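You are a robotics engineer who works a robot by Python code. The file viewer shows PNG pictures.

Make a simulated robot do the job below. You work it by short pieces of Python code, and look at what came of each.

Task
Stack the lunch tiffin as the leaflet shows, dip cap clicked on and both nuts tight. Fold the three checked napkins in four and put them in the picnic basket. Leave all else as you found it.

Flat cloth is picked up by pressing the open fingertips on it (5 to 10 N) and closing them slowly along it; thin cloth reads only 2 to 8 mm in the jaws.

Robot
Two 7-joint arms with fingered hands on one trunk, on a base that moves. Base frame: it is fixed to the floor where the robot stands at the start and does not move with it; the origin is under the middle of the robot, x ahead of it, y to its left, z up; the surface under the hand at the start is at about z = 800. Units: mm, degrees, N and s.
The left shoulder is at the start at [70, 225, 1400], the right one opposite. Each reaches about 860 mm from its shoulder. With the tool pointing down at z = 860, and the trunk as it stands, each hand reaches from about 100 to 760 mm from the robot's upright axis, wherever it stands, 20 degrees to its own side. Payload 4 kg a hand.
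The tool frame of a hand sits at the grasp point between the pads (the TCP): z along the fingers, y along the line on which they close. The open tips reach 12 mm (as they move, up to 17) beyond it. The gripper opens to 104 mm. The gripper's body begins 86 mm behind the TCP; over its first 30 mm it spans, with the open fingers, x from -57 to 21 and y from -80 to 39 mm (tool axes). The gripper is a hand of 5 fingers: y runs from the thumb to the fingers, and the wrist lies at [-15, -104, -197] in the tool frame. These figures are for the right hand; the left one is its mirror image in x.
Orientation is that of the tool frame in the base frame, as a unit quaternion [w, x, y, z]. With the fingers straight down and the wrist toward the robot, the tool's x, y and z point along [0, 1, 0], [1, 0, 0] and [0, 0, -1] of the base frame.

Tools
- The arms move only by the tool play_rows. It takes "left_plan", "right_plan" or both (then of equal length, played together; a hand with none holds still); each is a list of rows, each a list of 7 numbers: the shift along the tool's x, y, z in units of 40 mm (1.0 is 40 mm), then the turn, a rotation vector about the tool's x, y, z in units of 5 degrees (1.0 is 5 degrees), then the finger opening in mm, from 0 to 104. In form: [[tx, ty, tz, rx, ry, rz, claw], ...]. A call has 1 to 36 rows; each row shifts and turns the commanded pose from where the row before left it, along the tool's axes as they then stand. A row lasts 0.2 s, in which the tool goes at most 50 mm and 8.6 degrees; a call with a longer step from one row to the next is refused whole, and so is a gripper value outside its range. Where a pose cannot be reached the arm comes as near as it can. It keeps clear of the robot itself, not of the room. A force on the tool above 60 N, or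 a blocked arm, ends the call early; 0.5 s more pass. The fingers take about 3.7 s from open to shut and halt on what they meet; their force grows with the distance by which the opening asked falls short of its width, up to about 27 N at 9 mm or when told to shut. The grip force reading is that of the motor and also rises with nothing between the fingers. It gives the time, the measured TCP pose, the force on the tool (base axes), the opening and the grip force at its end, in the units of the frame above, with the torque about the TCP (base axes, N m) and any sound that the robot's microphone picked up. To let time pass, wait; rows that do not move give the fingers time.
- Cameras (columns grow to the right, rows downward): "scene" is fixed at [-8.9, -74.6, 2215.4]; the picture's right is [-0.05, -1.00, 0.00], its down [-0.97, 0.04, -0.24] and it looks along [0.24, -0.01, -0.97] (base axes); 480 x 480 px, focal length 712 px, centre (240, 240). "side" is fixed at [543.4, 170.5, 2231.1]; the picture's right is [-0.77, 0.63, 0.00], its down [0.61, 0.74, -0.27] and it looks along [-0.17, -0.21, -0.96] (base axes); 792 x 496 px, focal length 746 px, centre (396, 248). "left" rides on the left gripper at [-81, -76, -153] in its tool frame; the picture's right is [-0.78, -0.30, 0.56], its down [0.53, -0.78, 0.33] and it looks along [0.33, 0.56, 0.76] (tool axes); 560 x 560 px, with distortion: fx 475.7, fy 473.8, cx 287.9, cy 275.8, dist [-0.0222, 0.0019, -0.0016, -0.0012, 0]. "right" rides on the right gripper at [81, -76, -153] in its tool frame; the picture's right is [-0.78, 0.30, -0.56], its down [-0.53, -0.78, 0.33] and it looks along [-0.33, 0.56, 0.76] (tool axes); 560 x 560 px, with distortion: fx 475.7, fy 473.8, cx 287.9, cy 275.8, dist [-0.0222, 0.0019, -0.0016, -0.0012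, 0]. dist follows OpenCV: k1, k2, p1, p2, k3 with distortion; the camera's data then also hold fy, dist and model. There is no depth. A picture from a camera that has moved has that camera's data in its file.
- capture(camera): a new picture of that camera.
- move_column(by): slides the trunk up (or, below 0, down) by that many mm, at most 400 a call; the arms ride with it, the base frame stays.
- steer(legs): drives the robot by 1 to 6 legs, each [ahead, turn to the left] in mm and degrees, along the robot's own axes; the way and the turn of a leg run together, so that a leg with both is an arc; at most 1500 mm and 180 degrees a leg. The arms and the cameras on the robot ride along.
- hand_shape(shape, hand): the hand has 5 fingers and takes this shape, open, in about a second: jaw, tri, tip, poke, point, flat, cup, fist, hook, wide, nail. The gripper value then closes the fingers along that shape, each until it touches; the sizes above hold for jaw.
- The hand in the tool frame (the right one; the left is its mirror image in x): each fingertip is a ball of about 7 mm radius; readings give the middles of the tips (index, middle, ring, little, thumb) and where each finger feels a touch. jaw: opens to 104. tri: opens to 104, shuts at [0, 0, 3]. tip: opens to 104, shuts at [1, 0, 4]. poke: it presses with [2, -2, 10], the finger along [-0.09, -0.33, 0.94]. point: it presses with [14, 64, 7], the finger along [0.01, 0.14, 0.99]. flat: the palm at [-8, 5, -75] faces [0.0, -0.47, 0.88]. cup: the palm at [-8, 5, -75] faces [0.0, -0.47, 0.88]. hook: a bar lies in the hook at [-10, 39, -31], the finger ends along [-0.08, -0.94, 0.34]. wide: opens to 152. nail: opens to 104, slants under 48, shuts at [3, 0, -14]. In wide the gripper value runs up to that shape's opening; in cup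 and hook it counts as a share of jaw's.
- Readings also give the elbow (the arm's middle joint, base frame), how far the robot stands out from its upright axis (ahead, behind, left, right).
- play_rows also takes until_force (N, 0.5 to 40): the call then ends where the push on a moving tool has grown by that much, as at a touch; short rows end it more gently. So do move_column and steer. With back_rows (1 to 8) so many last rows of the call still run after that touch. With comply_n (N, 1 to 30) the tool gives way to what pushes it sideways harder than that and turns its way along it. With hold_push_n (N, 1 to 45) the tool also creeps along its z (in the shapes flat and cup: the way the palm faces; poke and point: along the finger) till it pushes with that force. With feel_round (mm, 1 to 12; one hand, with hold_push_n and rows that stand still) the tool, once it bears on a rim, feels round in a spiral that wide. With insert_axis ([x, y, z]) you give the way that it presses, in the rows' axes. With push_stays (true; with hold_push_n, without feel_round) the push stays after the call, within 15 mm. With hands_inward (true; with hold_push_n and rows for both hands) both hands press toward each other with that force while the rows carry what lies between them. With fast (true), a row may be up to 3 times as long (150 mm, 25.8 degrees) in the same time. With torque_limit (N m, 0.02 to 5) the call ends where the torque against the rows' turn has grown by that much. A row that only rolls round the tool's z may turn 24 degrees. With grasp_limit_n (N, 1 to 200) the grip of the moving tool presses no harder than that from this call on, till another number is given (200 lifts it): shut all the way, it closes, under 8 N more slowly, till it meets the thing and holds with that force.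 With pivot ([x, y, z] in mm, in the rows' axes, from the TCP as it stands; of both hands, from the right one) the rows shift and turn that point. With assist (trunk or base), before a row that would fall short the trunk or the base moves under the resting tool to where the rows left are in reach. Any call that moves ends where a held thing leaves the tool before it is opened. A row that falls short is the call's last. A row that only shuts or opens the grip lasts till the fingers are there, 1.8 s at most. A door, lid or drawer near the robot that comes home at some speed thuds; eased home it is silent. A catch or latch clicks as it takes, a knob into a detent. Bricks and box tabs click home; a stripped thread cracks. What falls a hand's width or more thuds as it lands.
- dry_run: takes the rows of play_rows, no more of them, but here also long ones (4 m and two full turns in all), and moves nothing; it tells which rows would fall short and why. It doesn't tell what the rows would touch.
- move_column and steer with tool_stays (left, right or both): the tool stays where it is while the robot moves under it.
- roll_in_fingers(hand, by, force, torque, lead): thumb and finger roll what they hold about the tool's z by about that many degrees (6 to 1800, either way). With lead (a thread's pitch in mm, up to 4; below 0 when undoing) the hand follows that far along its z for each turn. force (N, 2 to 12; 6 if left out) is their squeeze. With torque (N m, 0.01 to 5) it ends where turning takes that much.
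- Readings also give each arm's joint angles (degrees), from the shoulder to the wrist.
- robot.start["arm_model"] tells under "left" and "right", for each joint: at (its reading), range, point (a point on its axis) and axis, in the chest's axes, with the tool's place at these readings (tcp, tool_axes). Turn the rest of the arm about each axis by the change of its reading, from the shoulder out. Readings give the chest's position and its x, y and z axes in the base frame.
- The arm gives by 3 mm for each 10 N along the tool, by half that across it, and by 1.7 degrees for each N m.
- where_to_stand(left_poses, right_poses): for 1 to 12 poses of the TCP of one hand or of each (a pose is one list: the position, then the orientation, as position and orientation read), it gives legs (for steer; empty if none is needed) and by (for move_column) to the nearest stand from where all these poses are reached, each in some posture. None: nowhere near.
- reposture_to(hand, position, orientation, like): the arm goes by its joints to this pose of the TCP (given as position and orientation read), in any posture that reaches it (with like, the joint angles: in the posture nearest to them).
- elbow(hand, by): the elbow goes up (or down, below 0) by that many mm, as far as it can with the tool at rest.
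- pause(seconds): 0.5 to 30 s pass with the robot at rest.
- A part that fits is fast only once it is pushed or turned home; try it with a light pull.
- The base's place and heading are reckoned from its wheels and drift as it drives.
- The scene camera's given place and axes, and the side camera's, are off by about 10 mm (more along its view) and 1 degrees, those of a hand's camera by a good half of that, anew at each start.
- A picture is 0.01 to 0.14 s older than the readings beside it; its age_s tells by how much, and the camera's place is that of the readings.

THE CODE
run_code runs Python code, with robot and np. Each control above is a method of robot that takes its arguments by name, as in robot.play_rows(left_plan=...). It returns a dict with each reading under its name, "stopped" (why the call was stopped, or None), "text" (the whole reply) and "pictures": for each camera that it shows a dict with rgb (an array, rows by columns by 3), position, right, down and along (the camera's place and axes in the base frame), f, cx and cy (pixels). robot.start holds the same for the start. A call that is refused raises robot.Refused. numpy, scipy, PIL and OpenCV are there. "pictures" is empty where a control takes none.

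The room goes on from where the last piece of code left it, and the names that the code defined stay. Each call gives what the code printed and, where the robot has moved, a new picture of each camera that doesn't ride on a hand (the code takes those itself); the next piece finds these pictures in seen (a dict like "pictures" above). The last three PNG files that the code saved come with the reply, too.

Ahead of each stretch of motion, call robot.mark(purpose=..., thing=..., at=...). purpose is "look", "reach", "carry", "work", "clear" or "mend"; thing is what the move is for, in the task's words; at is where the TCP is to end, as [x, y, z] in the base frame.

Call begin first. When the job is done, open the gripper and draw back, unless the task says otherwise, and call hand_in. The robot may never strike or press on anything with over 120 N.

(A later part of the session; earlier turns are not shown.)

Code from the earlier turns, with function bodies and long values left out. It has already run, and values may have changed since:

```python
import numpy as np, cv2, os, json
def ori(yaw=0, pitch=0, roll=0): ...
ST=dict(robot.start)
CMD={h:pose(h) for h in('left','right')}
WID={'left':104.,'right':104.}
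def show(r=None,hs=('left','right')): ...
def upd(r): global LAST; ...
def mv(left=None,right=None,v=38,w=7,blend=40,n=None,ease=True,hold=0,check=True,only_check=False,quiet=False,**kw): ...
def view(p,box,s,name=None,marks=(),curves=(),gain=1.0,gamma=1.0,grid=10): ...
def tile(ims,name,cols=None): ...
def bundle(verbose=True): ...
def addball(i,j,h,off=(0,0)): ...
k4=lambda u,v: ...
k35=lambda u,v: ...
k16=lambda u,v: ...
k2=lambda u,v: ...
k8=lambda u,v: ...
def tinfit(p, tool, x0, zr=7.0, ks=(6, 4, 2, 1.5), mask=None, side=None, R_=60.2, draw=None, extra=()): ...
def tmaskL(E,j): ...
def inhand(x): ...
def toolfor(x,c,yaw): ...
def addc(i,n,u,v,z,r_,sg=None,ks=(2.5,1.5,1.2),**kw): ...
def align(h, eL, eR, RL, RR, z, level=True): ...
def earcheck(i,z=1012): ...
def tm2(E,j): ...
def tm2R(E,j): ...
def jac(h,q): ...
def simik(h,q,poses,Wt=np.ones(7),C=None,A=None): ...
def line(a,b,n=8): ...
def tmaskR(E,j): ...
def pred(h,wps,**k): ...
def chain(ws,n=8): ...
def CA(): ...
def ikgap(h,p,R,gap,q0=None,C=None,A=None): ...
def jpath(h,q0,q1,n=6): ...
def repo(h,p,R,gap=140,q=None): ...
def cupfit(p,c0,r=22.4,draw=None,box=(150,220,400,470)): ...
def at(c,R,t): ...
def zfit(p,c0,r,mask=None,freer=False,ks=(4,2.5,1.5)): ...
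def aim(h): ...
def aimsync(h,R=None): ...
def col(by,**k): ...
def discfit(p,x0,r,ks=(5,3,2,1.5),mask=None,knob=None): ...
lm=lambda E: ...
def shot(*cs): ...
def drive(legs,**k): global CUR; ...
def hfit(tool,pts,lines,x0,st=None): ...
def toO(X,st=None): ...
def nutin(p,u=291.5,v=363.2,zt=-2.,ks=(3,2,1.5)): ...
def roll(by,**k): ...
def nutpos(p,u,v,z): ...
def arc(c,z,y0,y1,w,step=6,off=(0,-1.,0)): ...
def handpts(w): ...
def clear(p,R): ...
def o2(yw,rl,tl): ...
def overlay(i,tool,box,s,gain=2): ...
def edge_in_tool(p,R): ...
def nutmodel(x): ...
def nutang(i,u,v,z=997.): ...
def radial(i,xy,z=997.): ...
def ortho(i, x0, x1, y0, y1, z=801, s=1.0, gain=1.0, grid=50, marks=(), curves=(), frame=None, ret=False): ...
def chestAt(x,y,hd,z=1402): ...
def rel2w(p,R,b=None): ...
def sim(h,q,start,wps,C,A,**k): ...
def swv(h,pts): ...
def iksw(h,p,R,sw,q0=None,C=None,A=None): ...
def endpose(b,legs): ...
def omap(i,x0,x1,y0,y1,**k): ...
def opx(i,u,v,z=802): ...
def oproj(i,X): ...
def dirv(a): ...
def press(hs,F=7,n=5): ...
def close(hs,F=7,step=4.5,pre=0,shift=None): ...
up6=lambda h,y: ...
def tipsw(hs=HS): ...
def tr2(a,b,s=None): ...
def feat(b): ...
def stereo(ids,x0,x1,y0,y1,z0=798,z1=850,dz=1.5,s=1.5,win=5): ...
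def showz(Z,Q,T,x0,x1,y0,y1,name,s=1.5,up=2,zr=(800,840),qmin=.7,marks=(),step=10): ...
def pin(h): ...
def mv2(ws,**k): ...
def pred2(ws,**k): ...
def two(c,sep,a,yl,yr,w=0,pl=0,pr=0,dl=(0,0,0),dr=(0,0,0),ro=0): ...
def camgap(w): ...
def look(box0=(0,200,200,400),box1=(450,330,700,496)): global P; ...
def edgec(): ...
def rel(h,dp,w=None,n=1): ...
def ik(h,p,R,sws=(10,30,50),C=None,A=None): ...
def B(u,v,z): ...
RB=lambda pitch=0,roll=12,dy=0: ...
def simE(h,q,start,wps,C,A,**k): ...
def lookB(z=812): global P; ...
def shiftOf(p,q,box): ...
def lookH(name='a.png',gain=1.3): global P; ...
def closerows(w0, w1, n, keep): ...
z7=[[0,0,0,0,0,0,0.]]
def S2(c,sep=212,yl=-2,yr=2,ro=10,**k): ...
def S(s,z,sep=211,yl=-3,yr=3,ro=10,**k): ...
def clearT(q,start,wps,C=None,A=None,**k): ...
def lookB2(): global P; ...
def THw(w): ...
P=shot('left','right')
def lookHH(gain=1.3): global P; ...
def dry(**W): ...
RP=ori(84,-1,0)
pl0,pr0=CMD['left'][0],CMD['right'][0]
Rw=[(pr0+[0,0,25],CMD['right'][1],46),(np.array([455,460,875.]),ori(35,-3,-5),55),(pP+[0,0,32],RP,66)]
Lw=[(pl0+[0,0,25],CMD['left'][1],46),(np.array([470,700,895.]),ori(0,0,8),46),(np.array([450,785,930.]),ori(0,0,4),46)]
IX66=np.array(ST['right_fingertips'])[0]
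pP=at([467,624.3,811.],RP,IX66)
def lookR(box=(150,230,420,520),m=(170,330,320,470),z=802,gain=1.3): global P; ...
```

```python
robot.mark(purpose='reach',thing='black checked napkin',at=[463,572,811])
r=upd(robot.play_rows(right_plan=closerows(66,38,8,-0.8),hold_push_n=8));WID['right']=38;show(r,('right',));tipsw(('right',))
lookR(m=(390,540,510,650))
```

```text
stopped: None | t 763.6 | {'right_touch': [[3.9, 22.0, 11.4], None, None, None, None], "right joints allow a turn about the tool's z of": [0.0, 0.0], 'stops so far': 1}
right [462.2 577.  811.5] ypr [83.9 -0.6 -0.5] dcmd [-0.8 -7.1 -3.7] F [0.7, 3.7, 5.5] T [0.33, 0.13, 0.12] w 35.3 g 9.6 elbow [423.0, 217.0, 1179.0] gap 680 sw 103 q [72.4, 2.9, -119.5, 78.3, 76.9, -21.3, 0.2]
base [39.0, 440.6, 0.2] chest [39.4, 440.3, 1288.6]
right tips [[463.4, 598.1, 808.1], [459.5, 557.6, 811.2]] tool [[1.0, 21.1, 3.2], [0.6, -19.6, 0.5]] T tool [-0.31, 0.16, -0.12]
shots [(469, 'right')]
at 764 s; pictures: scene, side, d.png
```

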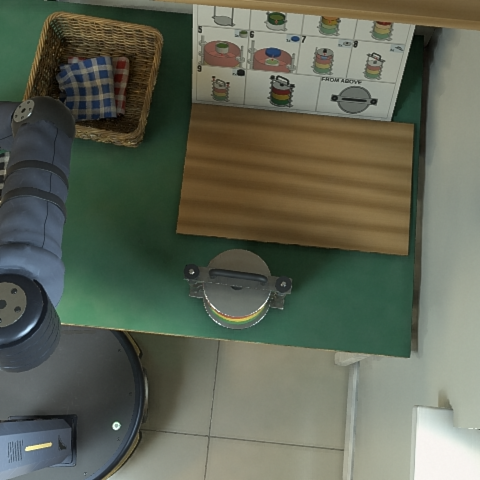

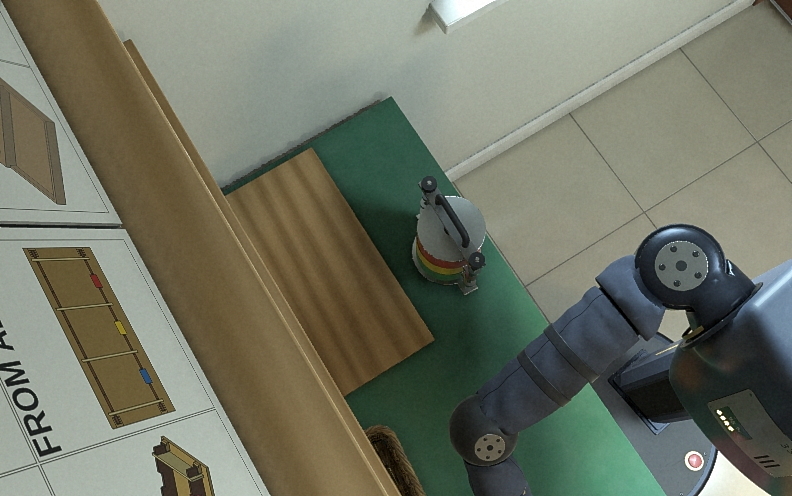

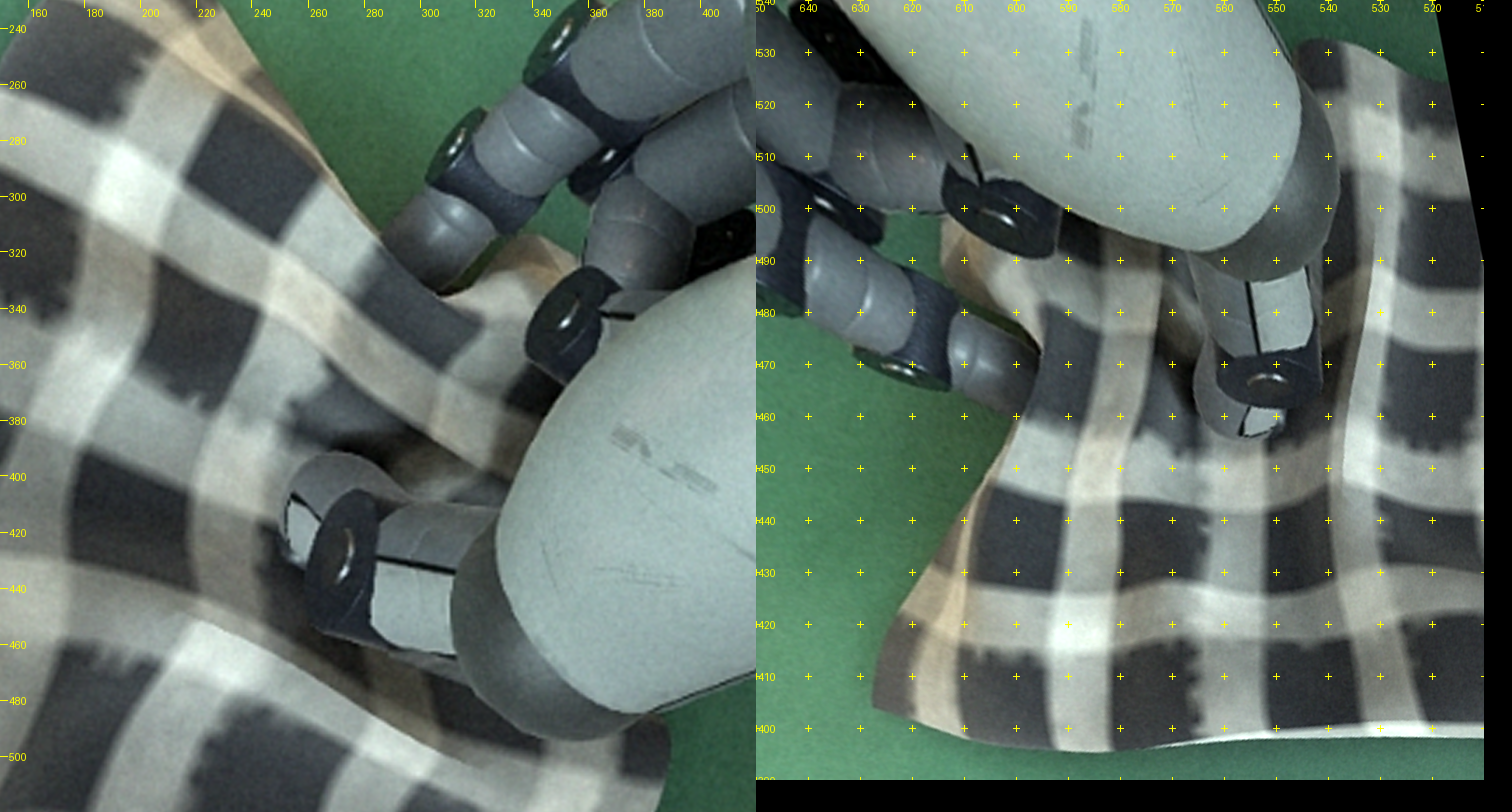

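```python
r=upd(robot.play_rows(right_plan=closerows(32,10,6,-0.5),hold_push_n=7));WID['right']=10;show(r,('right',));tipsw(('right',))
r=upd(robot.play_rows(right_plan=z7*3,grasp_limit_n=7));WID['right']=0
r=upd(robot.play_rows(right_plan=z7*2,grasp_limit_n=14));show(r,('right',));tipsw(('right',))
aimsync('right')
p0,R0=CMD['right']
robot.mark(purpose='carry',thing='black checked napkin',at=(p0+[0,-8,45]).tolist())
r=mv(right=[(p0+[0,-8,45],R0,0)],v=9)
tipsw(('right',))
p=shot('right');P=[p[0] if isinstance(p,list) else p]
tile([view(P[0],(0,100,460,560),1.8,grid=20,gain=1.3)],'d.png')
```

```text
stopped: None | t 767.0 | {'right_touch': [[5.2, 10.1, 10.0], None, None, None, None], "right joints allow a turn about the tool's z of": [0.0, 0.0], 'stops so far': 1}
right [461.6 571.4 810.9] ypr [83.7 -0.7 -0.5] dcmd [ -1.4 -12.7  -4.3] F [-1.2, 4.7, 8.2] T [-0.05, 0.05, 0.0] w 11.0 g 6.4 elbow [423.0, 212.0, 1179.0] gap 675 sw 103 q [72.3, 3.8, -119.5, 79.1, 76.1, -21.3, 0.7]
base [39.0, 440.6, 0.2] chest [39.2, 440.1, 1288.7]
right tips [[461.9, 580.1, 807.4], [460.3, 566.3, 810.1]] tool [[0.6, 8.7, 3.4], [0.7, -5.2, 0.9]] T tool [0.06, 0.04, -0.0]
stopped: None | t 768.4 | {'left_mean force': [-3.11, -1.88, -0.28], 'right_mean force': [-0.57, 4.32, 8.83], 'right_touch': [[3.6, 9.4, 11.2], None, None, None, None], "right joints allow a turn about the tool's z of": [0.0, 0.0], 'stops so far': 1}
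right [461.4 571.8 811.2] ypr [83.8 -0.6 -0.5] dcmd [ -1.6 -12.3  -4. ] F [-0.4, 3.7, 8.9] T [0.11, 0.06, 0.05] w 8.6 g 14.0 elbow [423.0, 212.0, 1179.0] gap 675 sw 103 q [72.4, 3.8, -119.5, 79.1, 76.1, -21.3, 0.7]
base [39.0, 440.6, 0.2] chest [39.1, 440.4, 1288.6]
right tips [[461.7, 580.5, 807.7], [460.5, 565.5, 810.2]] tool [[0.6, 8.7, 3.4], [0.2, -6.3, 1.1]] T tool [-0.1, 0.07, -0.05]
stopped: None | t 770.1 | {"right joints allow a turn about the tool's z of": [0.0, 0.0], 'stops so far': 1}
right [461.8 560.4 851.2] ypr [83.7 -1.2 -0.4] dcmd [ 0.1 -0.2 -0.1] F [1.0, 0.7, -2.1] T [-0.02, 0.18, 0.09] w 7.2 g 13.7 elbow [426.0, 186.0, 1193.0] gap 650 sw 99 q [74.5, 8.4, -114.1, 86.6, 73.3, -27.9, 2.8]
base [39.0, 440.6, 0.2] chest [40.1, 439.8, 1288.7]
right tips [[461.3, 568.3, 848.0], [460.8, 554.2, 849.5]] tool [[1.3, 7.9, 3.0], [0.3, -6.2, 1.8]] T tool [0.04, 0.17, -0.09]
shots [(470, 'right')]
at 770 s; pictures: scene, side, d.png
```

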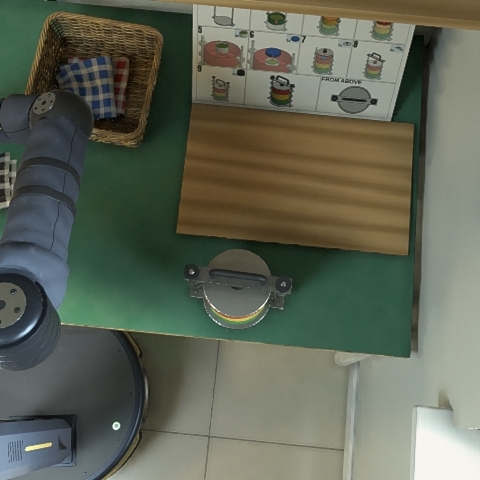

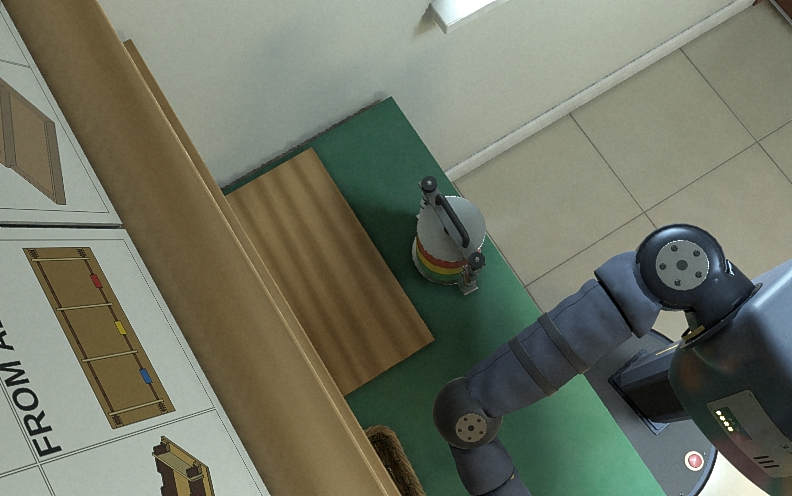

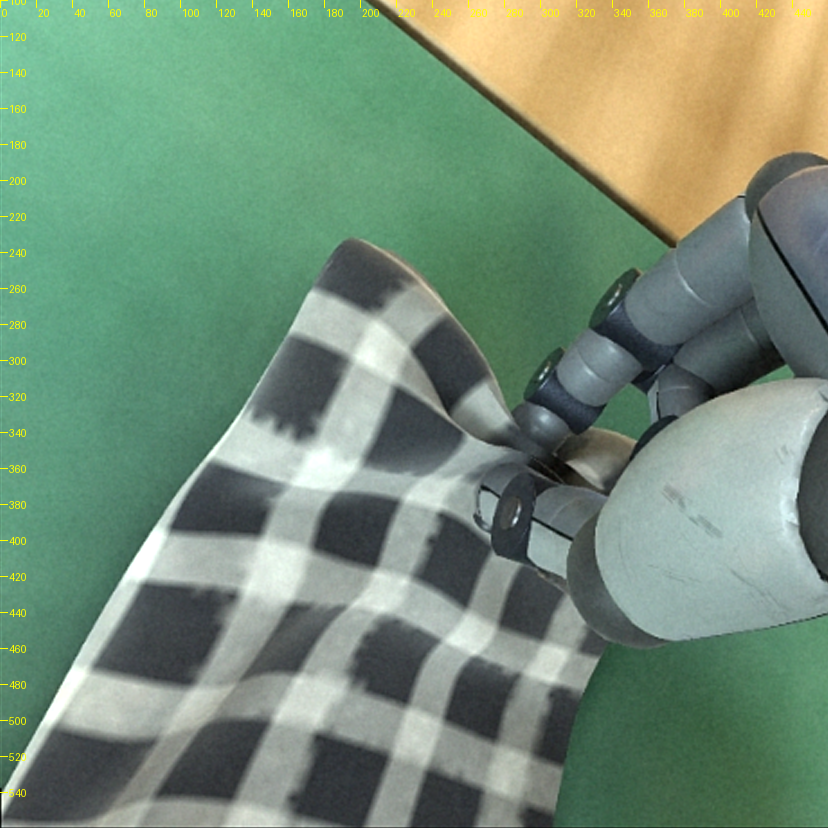

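```python
p0,R0=CMD['right'];U=4
W2=[(p0+[5,-40,80],ori(82,0,5),0),(np.array([490,480,1030.]),RB(0,8),0),(np.array([600,450,1048.]),RB(0,8),0),(B(U,215,1042),RB(0,8),0),(B(U,110,1005),RB(0,8),0),(B(U,0,922),RB(0,8),0)]
C,A=CA()
simE('right',ST['right_joint angles'],CMD['right'],W2,C,A,v=20)
mv(right=W2,only_check=True,v=20)
```

```text
right margin [74. 33. 33. 33. 46. 66. 98.] elbows [[426.0, 178.0, 1198.0], [428.0, 143.0, 1229.0], [424.0, 113.0, 1264.0], [416.0, 89.0, 1301.0], [412.0, 81.0, 1313.0], [414.0, 84.0, 1304.0], [418.0, 93.0, 1288.0], [414.0, 84.0, 1272.0], [393.0, 45.0, 1261.0], [371.0, 16.0, 1246.0], [352.0, -3.0, 1229.0], [340.0, -12.0, 1217.0]] [ 340.  -12. 1217.]
34 rows every row is in reach
right fingertips at the last pose, as now bent (base frame): [[648.0, 203.0, 923.0], [646.0, 194.0, 986.0], [662.0, 188.0, 994.0], [672.0, 184.0, 1002.0], [646.0, 189.0, 924.0]]
at 770 s; pictures: scene, side
```

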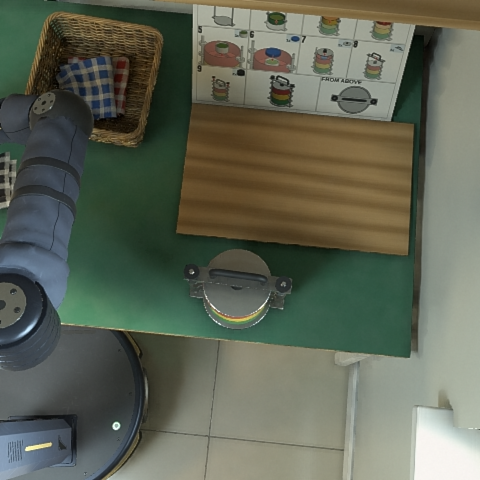

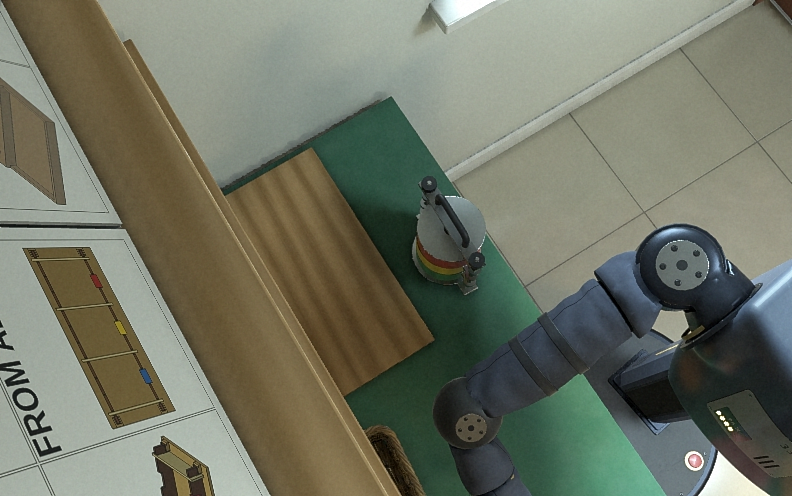

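```python
robot.mark(purpose='carry',thing='black checked napkin',at=B(U,0,922).tolist())
r=mv(right=W2,v=20,blend=40,hold=2)
lookB(826)
```

```text
stopped: None | t 777.4 | {'left_mean force': [-0.02, -0.58, 0.42], 'right_mean force': [0.33, 2.05, -0.94], "right joints allow a turn about the tool's z of": [20.0, -110.0], 'stops so far': 1}
right [647.2 194.4 925.7] ypr [78.3 -0.6  8.4] dcmd [-0.7  0.2  3.7] F [0.2, 2.3, -1.1] T [-0.19, 0.1, 0.0] w 7.0 g 14.2 elbow [338.0, -14.0, 1219.0] gap 440 sw 96 q [73.0, 47.5, -92.0, 72.1, 115.9, -47.7, -72.1]
base [39.0, 440.6, 0.2] chest [40.1, 439.7, 1288.9]
shots [(471, 'scene'), (472, 'right')]
at 777 s; pictures: scene, side, a.png, b.png
```

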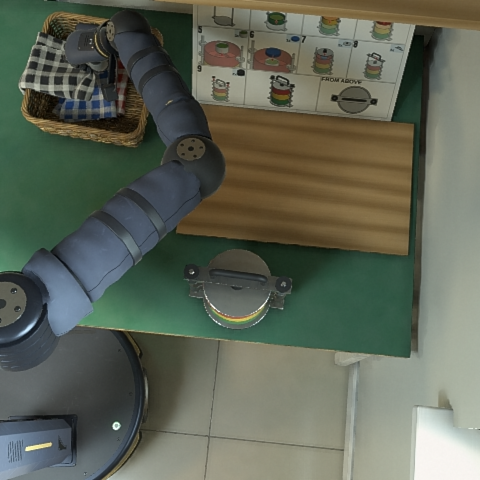

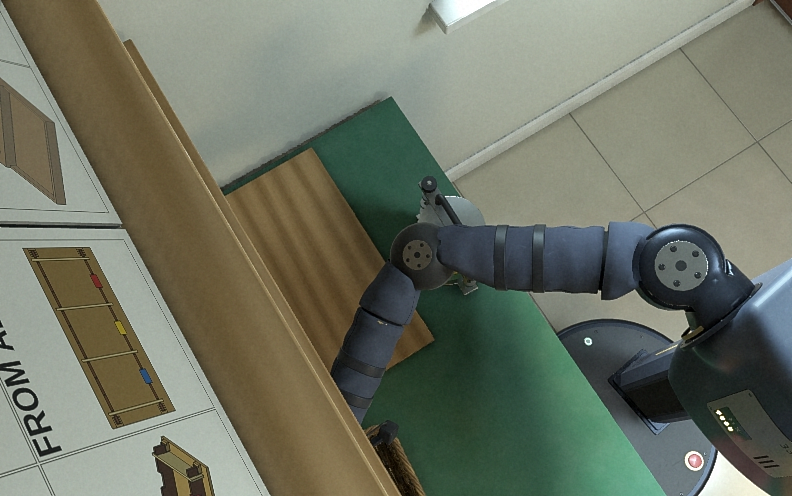

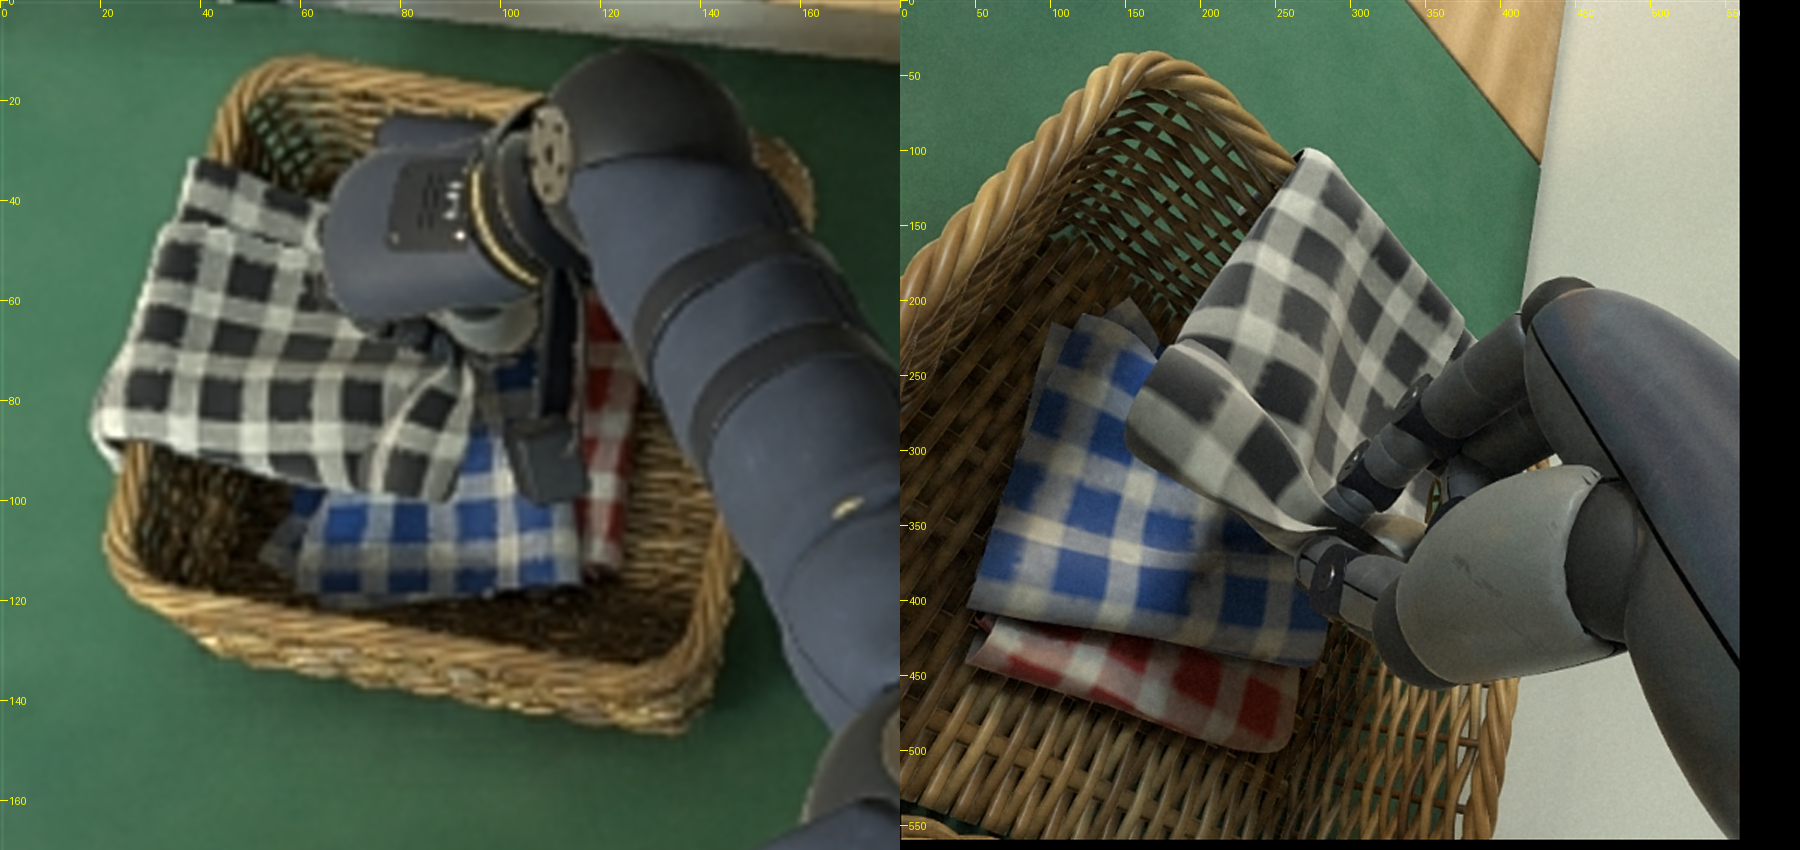

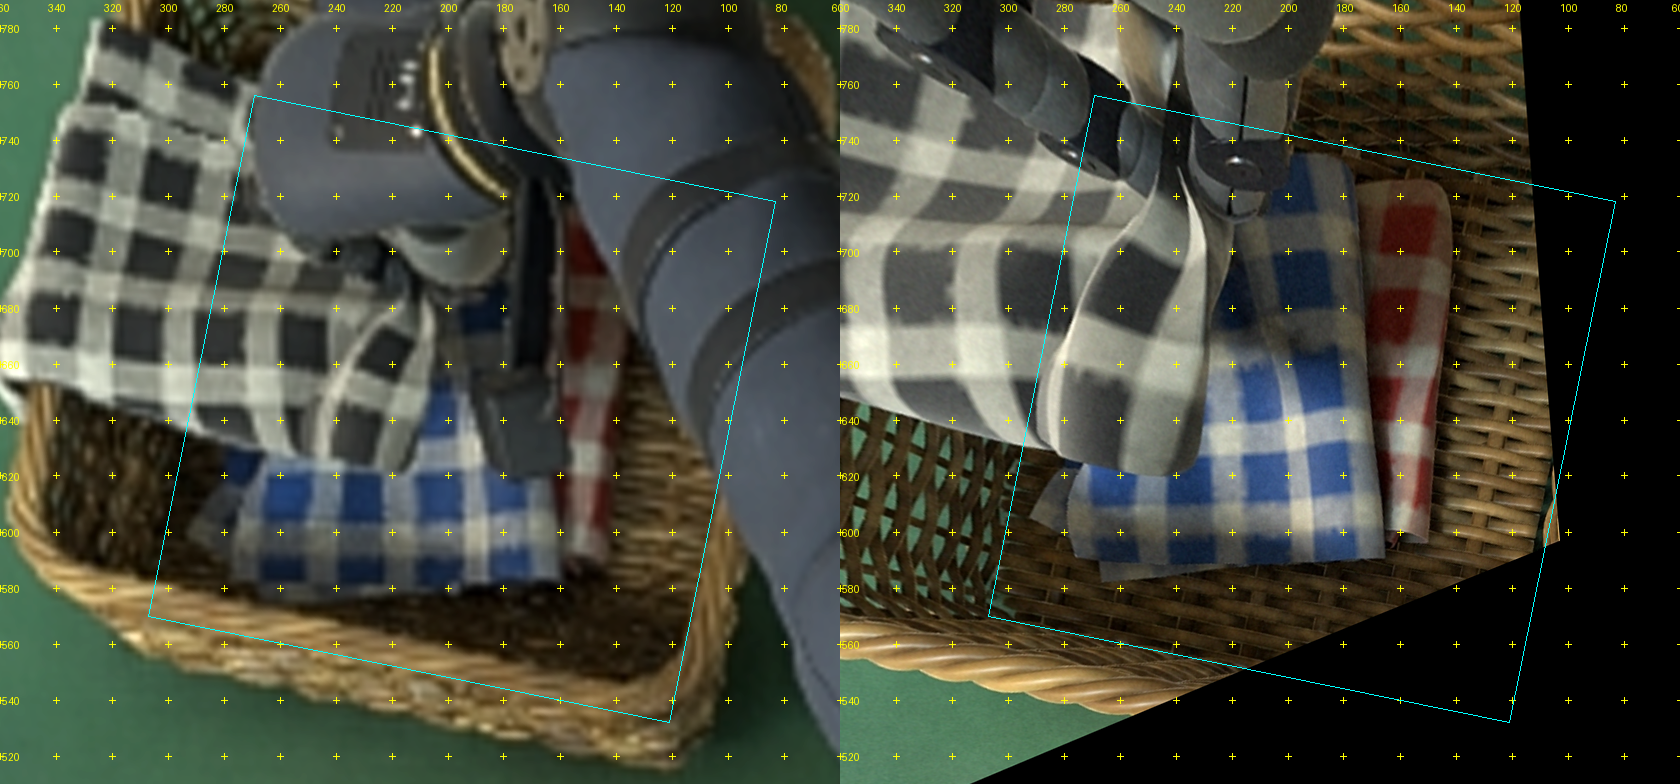

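```python
robot.mark(purpose='carry',thing='black checked napkin',at=B(2,-86,924).tolist())
r=mv(right=[(B(2,-86,924),RB(-4,8),0)],v=10,hold=4)
lookB(830)
```

```text
stopped: None | t 780.5 | {'left_mean force': [-0.05, -0.54, 0.37], 'right_mean force': [0.16, 1.46, -0.33], "right joints allow a turn about the tool's z of": [30.0, -110.0], 'stops so far': 1}
right [628.  111.3 929. ] ypr [78.6 -4.6  8.4] dcmd [-0.8  1.   5. ] F [0.1, 1.5, -0.3] T [-0.18, 0.09, -0.05] w 7.0 g 14.4 elbow [309.0, -43.0, 1230.0] gap 408 sw 98 q [73.6, 55.0, -92.1, 71.7, 116.6, -52.7, -78.0]
base [39.0, 440.6, 0.2] chest [40.1, 439.6, 1288.6]
shots [(473, 'scene'), (474, 'right')]
at 781 s; pictures: scene, side, a.png, b.png
```

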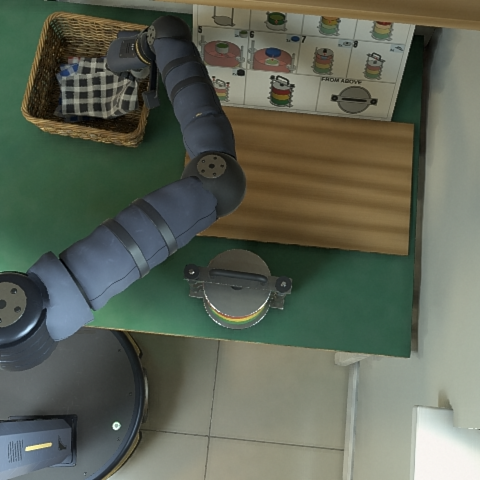

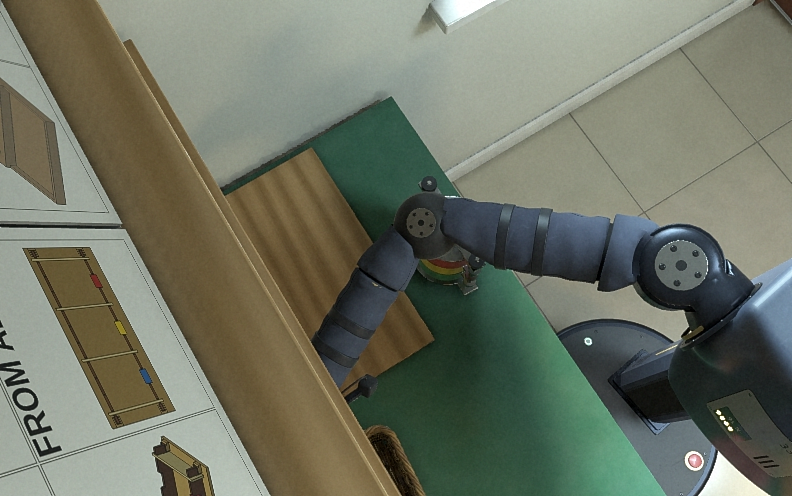

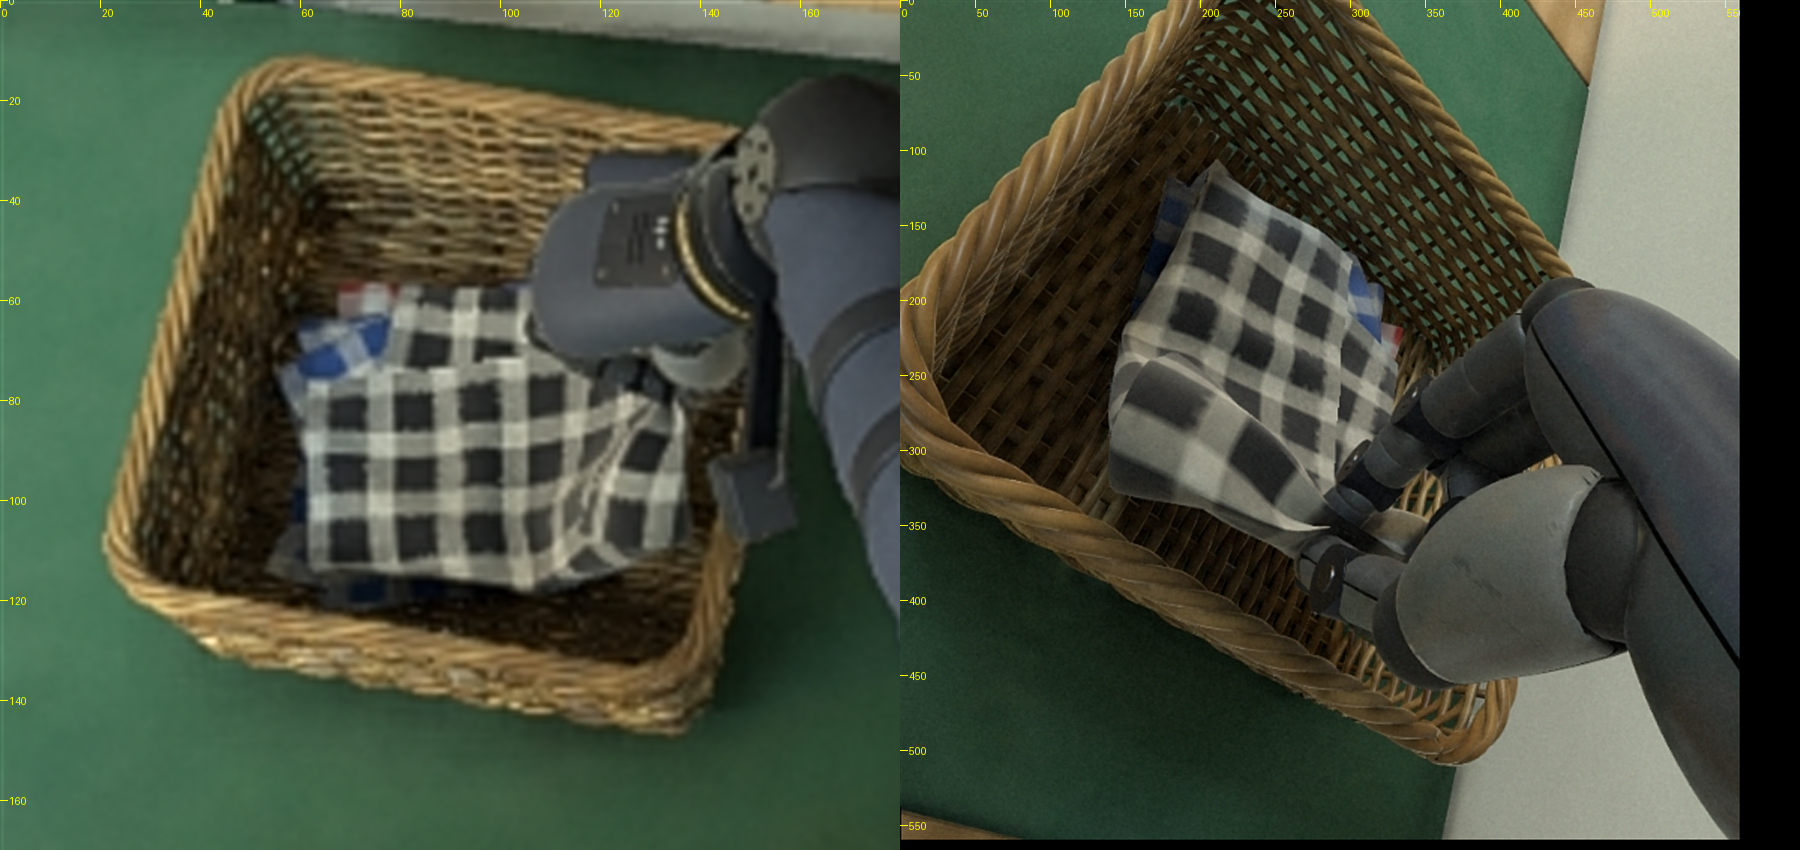

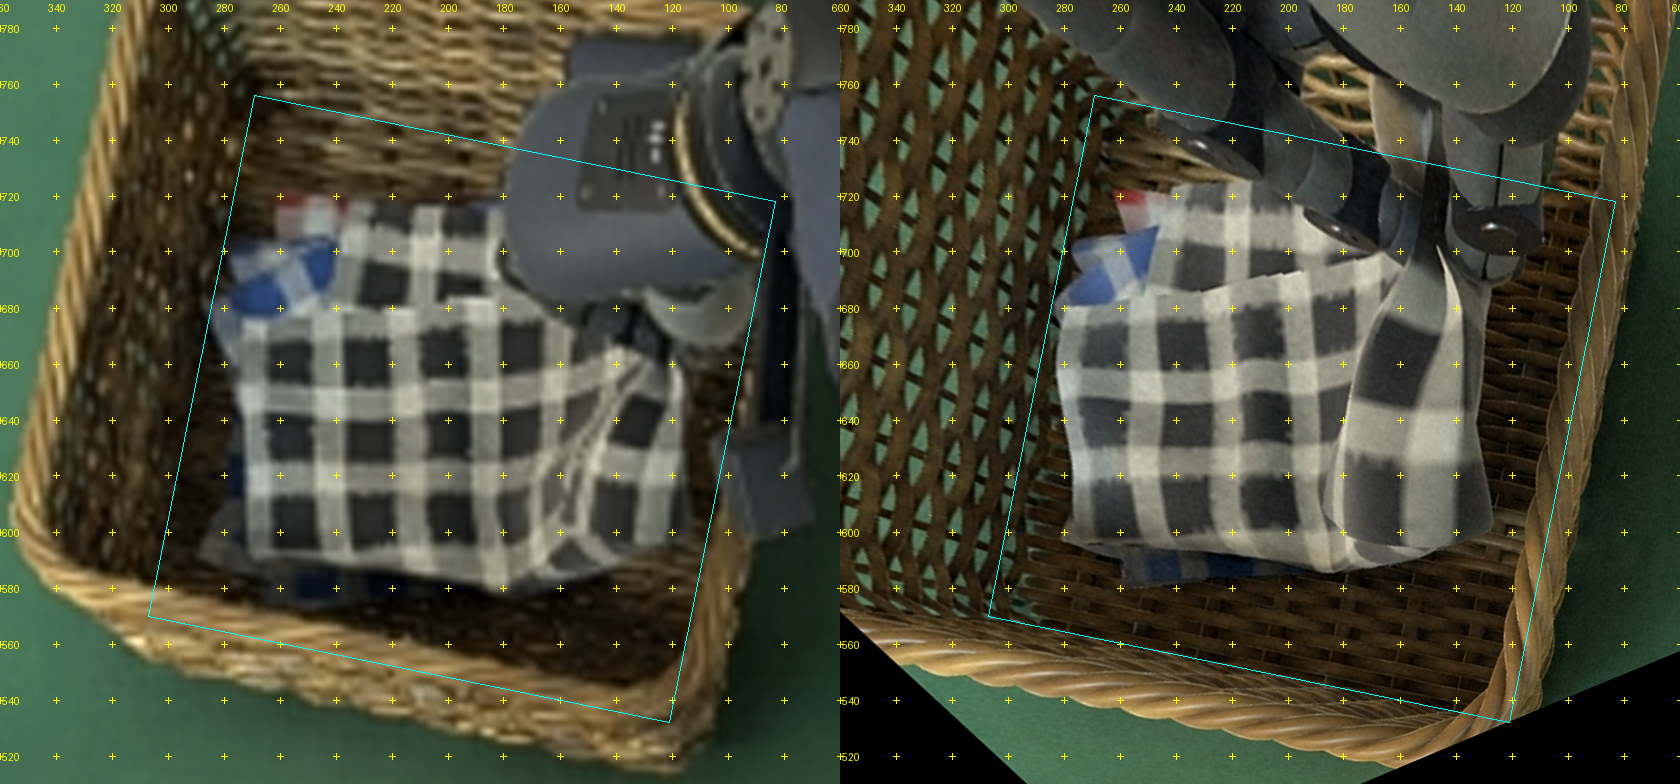

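```python
W5=[(np.array([638,165,995.]),RB(-2,8),0),(np.array([652,240,1060.]),RB(0,8),0),(np.array([672,380,1066.]),RB(0,10),0),(np.array([680,500,1060.]),RB(0,12),0)]
C,A=CA()
simE('right',ST['right_joint angles'],CMD['right'],W5,C,A,v=18)
dry(right=W5+[(np.array([700,570,1030.]),RB(0,14),0),(np.array([690,520,950.]),RB(0,14),0),(np.array([680,420,880.]),RB(0,12),0)])
```

```text
right margin [80. 35. 50. 63. 47. 59. 94.] elbows [[311.0, -41.0, 1229.0], [316.0, -40.0, 1244.0], [327.0, -33.0, 1258.0], [342.0, -20.0, 1271.0], [363.0, 1.0, 1279.0], [385.0, 30.0, 1283.0], [405.0, 65.0, 1286.0], [422.0, 104.0, 1289.0], [434.0, 147.0, 1289.0]] [ 437.  164. 1289.]
every row is in reach
at 781 s; pictures: scene, side
```

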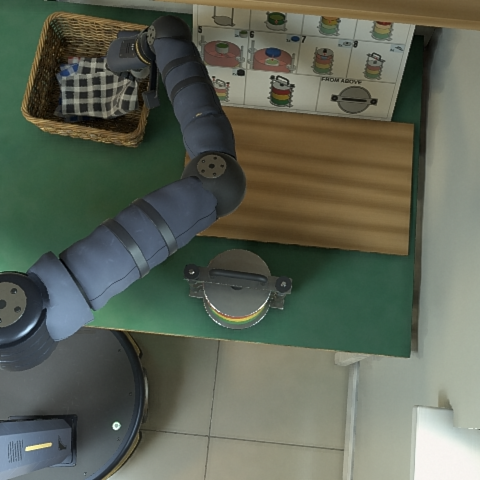

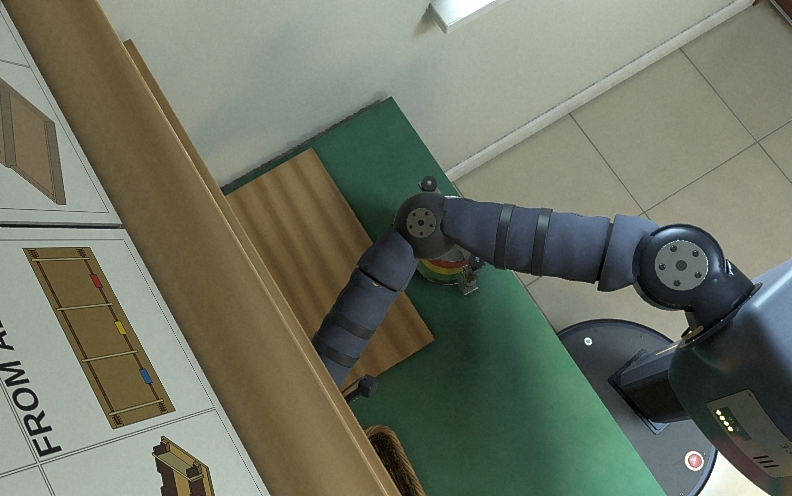

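```python
aimsync('right')
robot.mark(purpose='mend',thing='black checked napkin',at=[652,240,1060])
r=mv(right=W5[:2],v=15,blend=40,hold=5)
P=shot('scene','right')
tile([view(P[0],(0,0,170,160),5,grid=20,gain=1.2),view(P[1],(0,160,400,560),2.1,grid=20,gain=1.3)],'d.png')
```

```text
stopped: None | t 784.4 | {'left_mean force': [0.78, 0.07, 0.72], 'right_mean force': [-0.51, 0.19, -1.44], "right joints allow a turn about the tool's z of": [210.0, -120.0], 'stops so far': 1}
right [ 652.7  239.6 1060.3] ypr [78.4 -0.3  7.7] dcmd [ 0.7 -0.4  0.3] F [-0.6, 0.2, -1.4] T [0.03, -0.04, 0.02] w 7.0 g 14.4 elbow [350.0, -13.0, 1275.0] gap 443 sw 91 q [86.7, 47.1, -90.2, 80.2, 112.7, -57.3, -55.6]
base [39.0, 440.6, 0.2] chest [40.1, 439.6, 1288.5]
shots [(475, 'scene'), (476, 'right')]
at 784 s; pictures: scene, side, d.png
```

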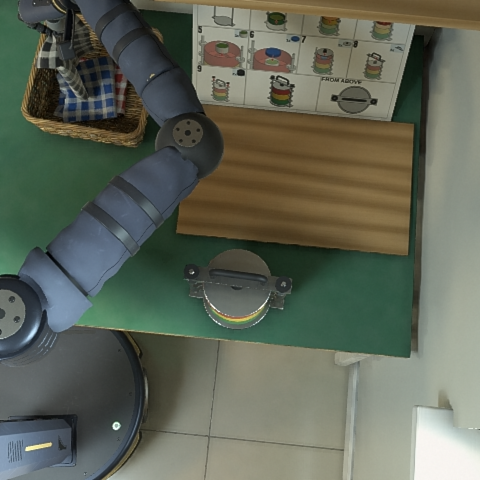

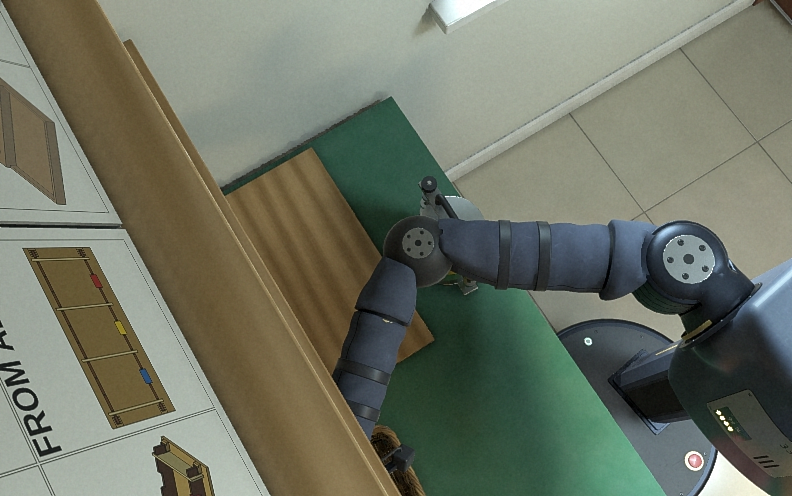

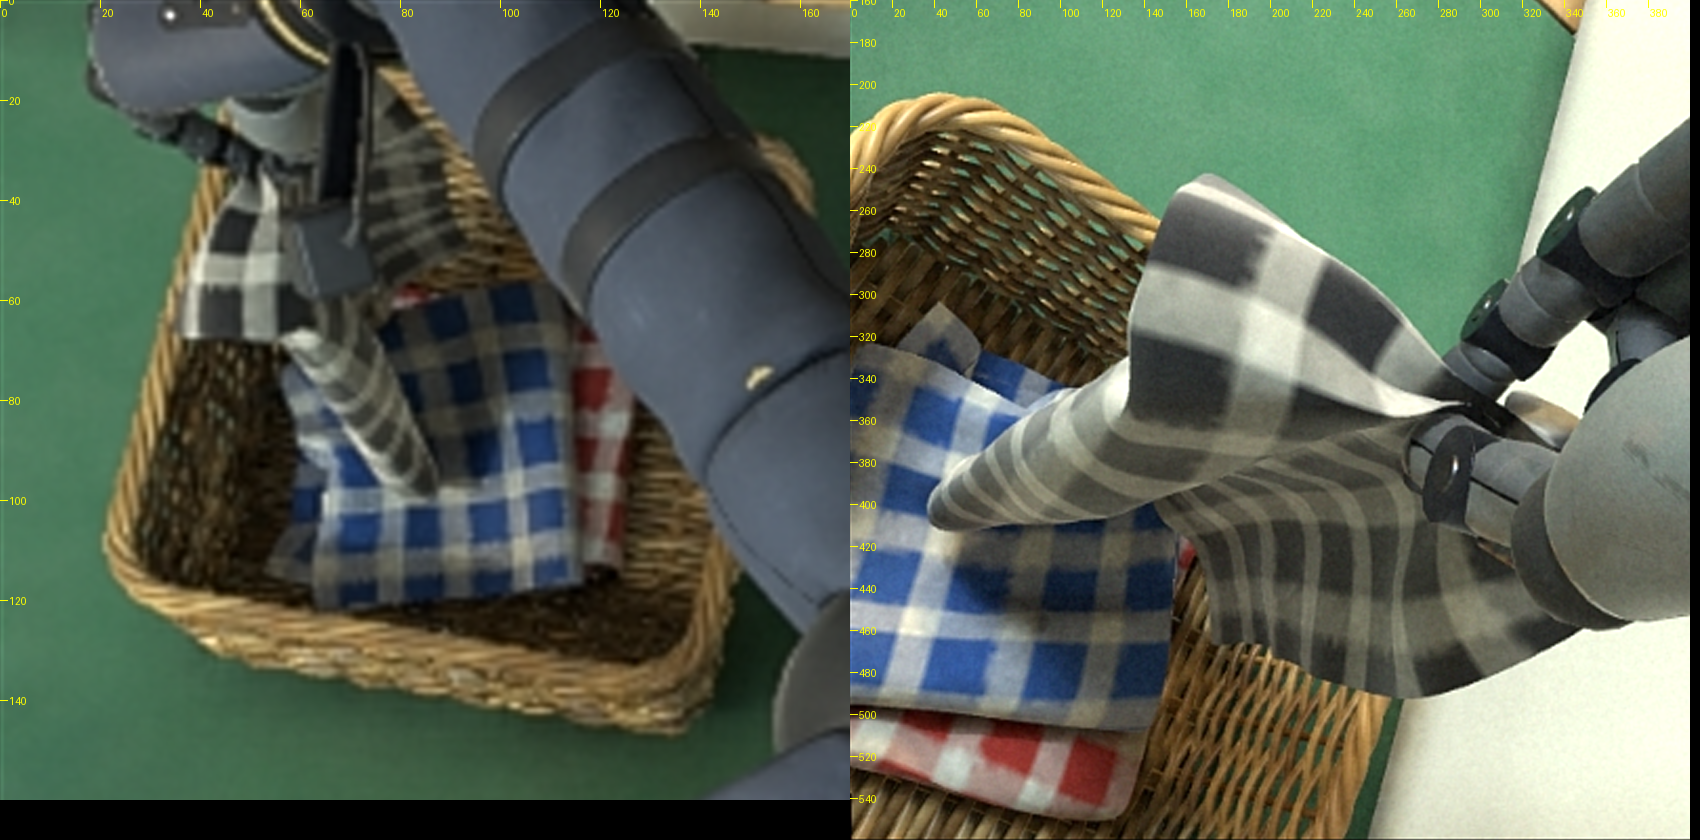

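```python
W6=[(np.array([668,350,1064.]),RB(-4,10),0),(np.array([678,430,1054.]),RB(-18,12),0),(np.array([682,460,1044.]),RB(-35,12),0)]
C,A=CA()
simE('right',ST['right_joint angles'],CMD['right'],W6,C,A,v=18)
dry(right=W6+[(B(4,110,1005),RB(-30,10),0),(B(4,0,925),RB(-15,8),0),(B(2,-86,924),RB(-6,8),0)])
for p,R,w in W6: print((p+R@[-15,-104,-197]).round(0),(p+R@[81,-76,-153]).round(0))
```

```text
right margin [ 75.  15.  40.  39.  52.  41. 118.] elbows [[353.0, -9.0, 1275.0], [377.0, 19.0, 1282.0], [402.0, 58.0, 1292.0], [427.0, 120.0, 1306.0], [440.0, 228.0, 1312.0]] [ 434.  280. 1304.]
every row is in reach
[ 630.  266. 1267.] [ 550.  308. 1205.]
[ 640.  399. 1272.] [ 561.  428. 1202.]
[ 657.  493. 1263.] [ 575.  508. 1192.]
at 785 s; pictures: scene, side
```

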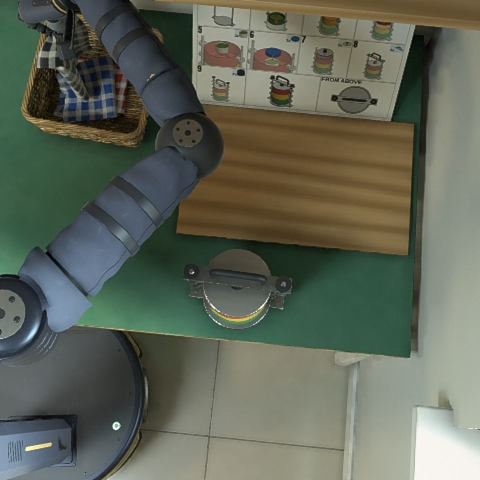

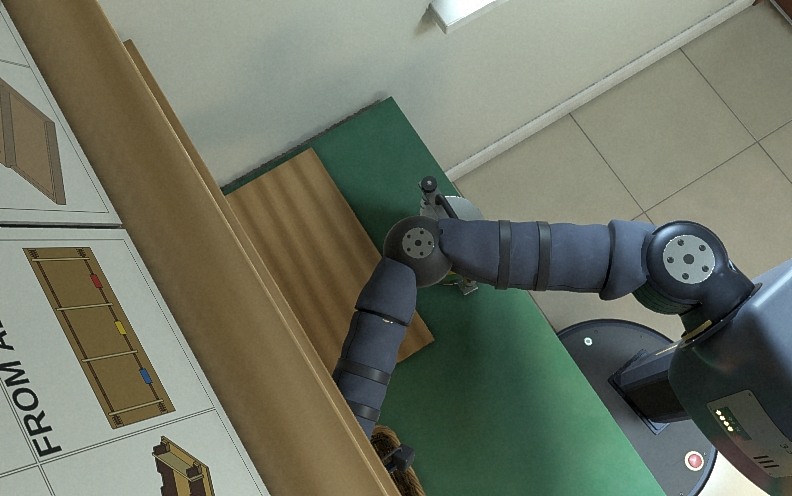

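```python
W6=[(np.array([668,350,1052.]),RB(-4,10),0),(np.array([678,430,1044.]),RB(-18,12),0),(np.array([682,470,1038.]),RB(-35,12),0)]
robot.mark(purpose='mend',thing='black checked napkin',at=[682,470,1038])
r=mv(right=W6,v=15,w=4,blend=40,hold=6)
P=shot('scene','right','left')
tile([view(P[1],(0,0,560,560),1.5,grid=50,gain=1.3),view(P[2],(0,0,560,560),1.5,grid=50,gain=1.3)],'d.png')
```

```text
stopped: None | t 790.5 | {'left_mean force': [-0.24, 0.77, 0.41], 'right_mean force': [0.99, 0.87, -0.17], "right joints allow a turn about the tool's z of": [90.0, -10.0], 'stops so far': 1}
right [ 682.5  469.6 1038.3] ypr [ 78.4 -35.1  12. ] dcmd [ 0.5 -0.4  0.3] F [1.0, 1.0, -0.2] T [-0.07, 0.14, -0.07] w 7.0 g 13.7 elbow [432.0, 292.0, 1293.0] gap 756 sw 103 q [91.4, -9.9, -103.4, 37.7, 92.2, -75.0, -29.9]
base [39.0, 440.6, 0.2] chest [40.1, 439.9, 1289.4]
shots [(477, 'scene'), (478, 'right'), (479, 'left')]
at 791 s; pictures: scene, side, d.png
```

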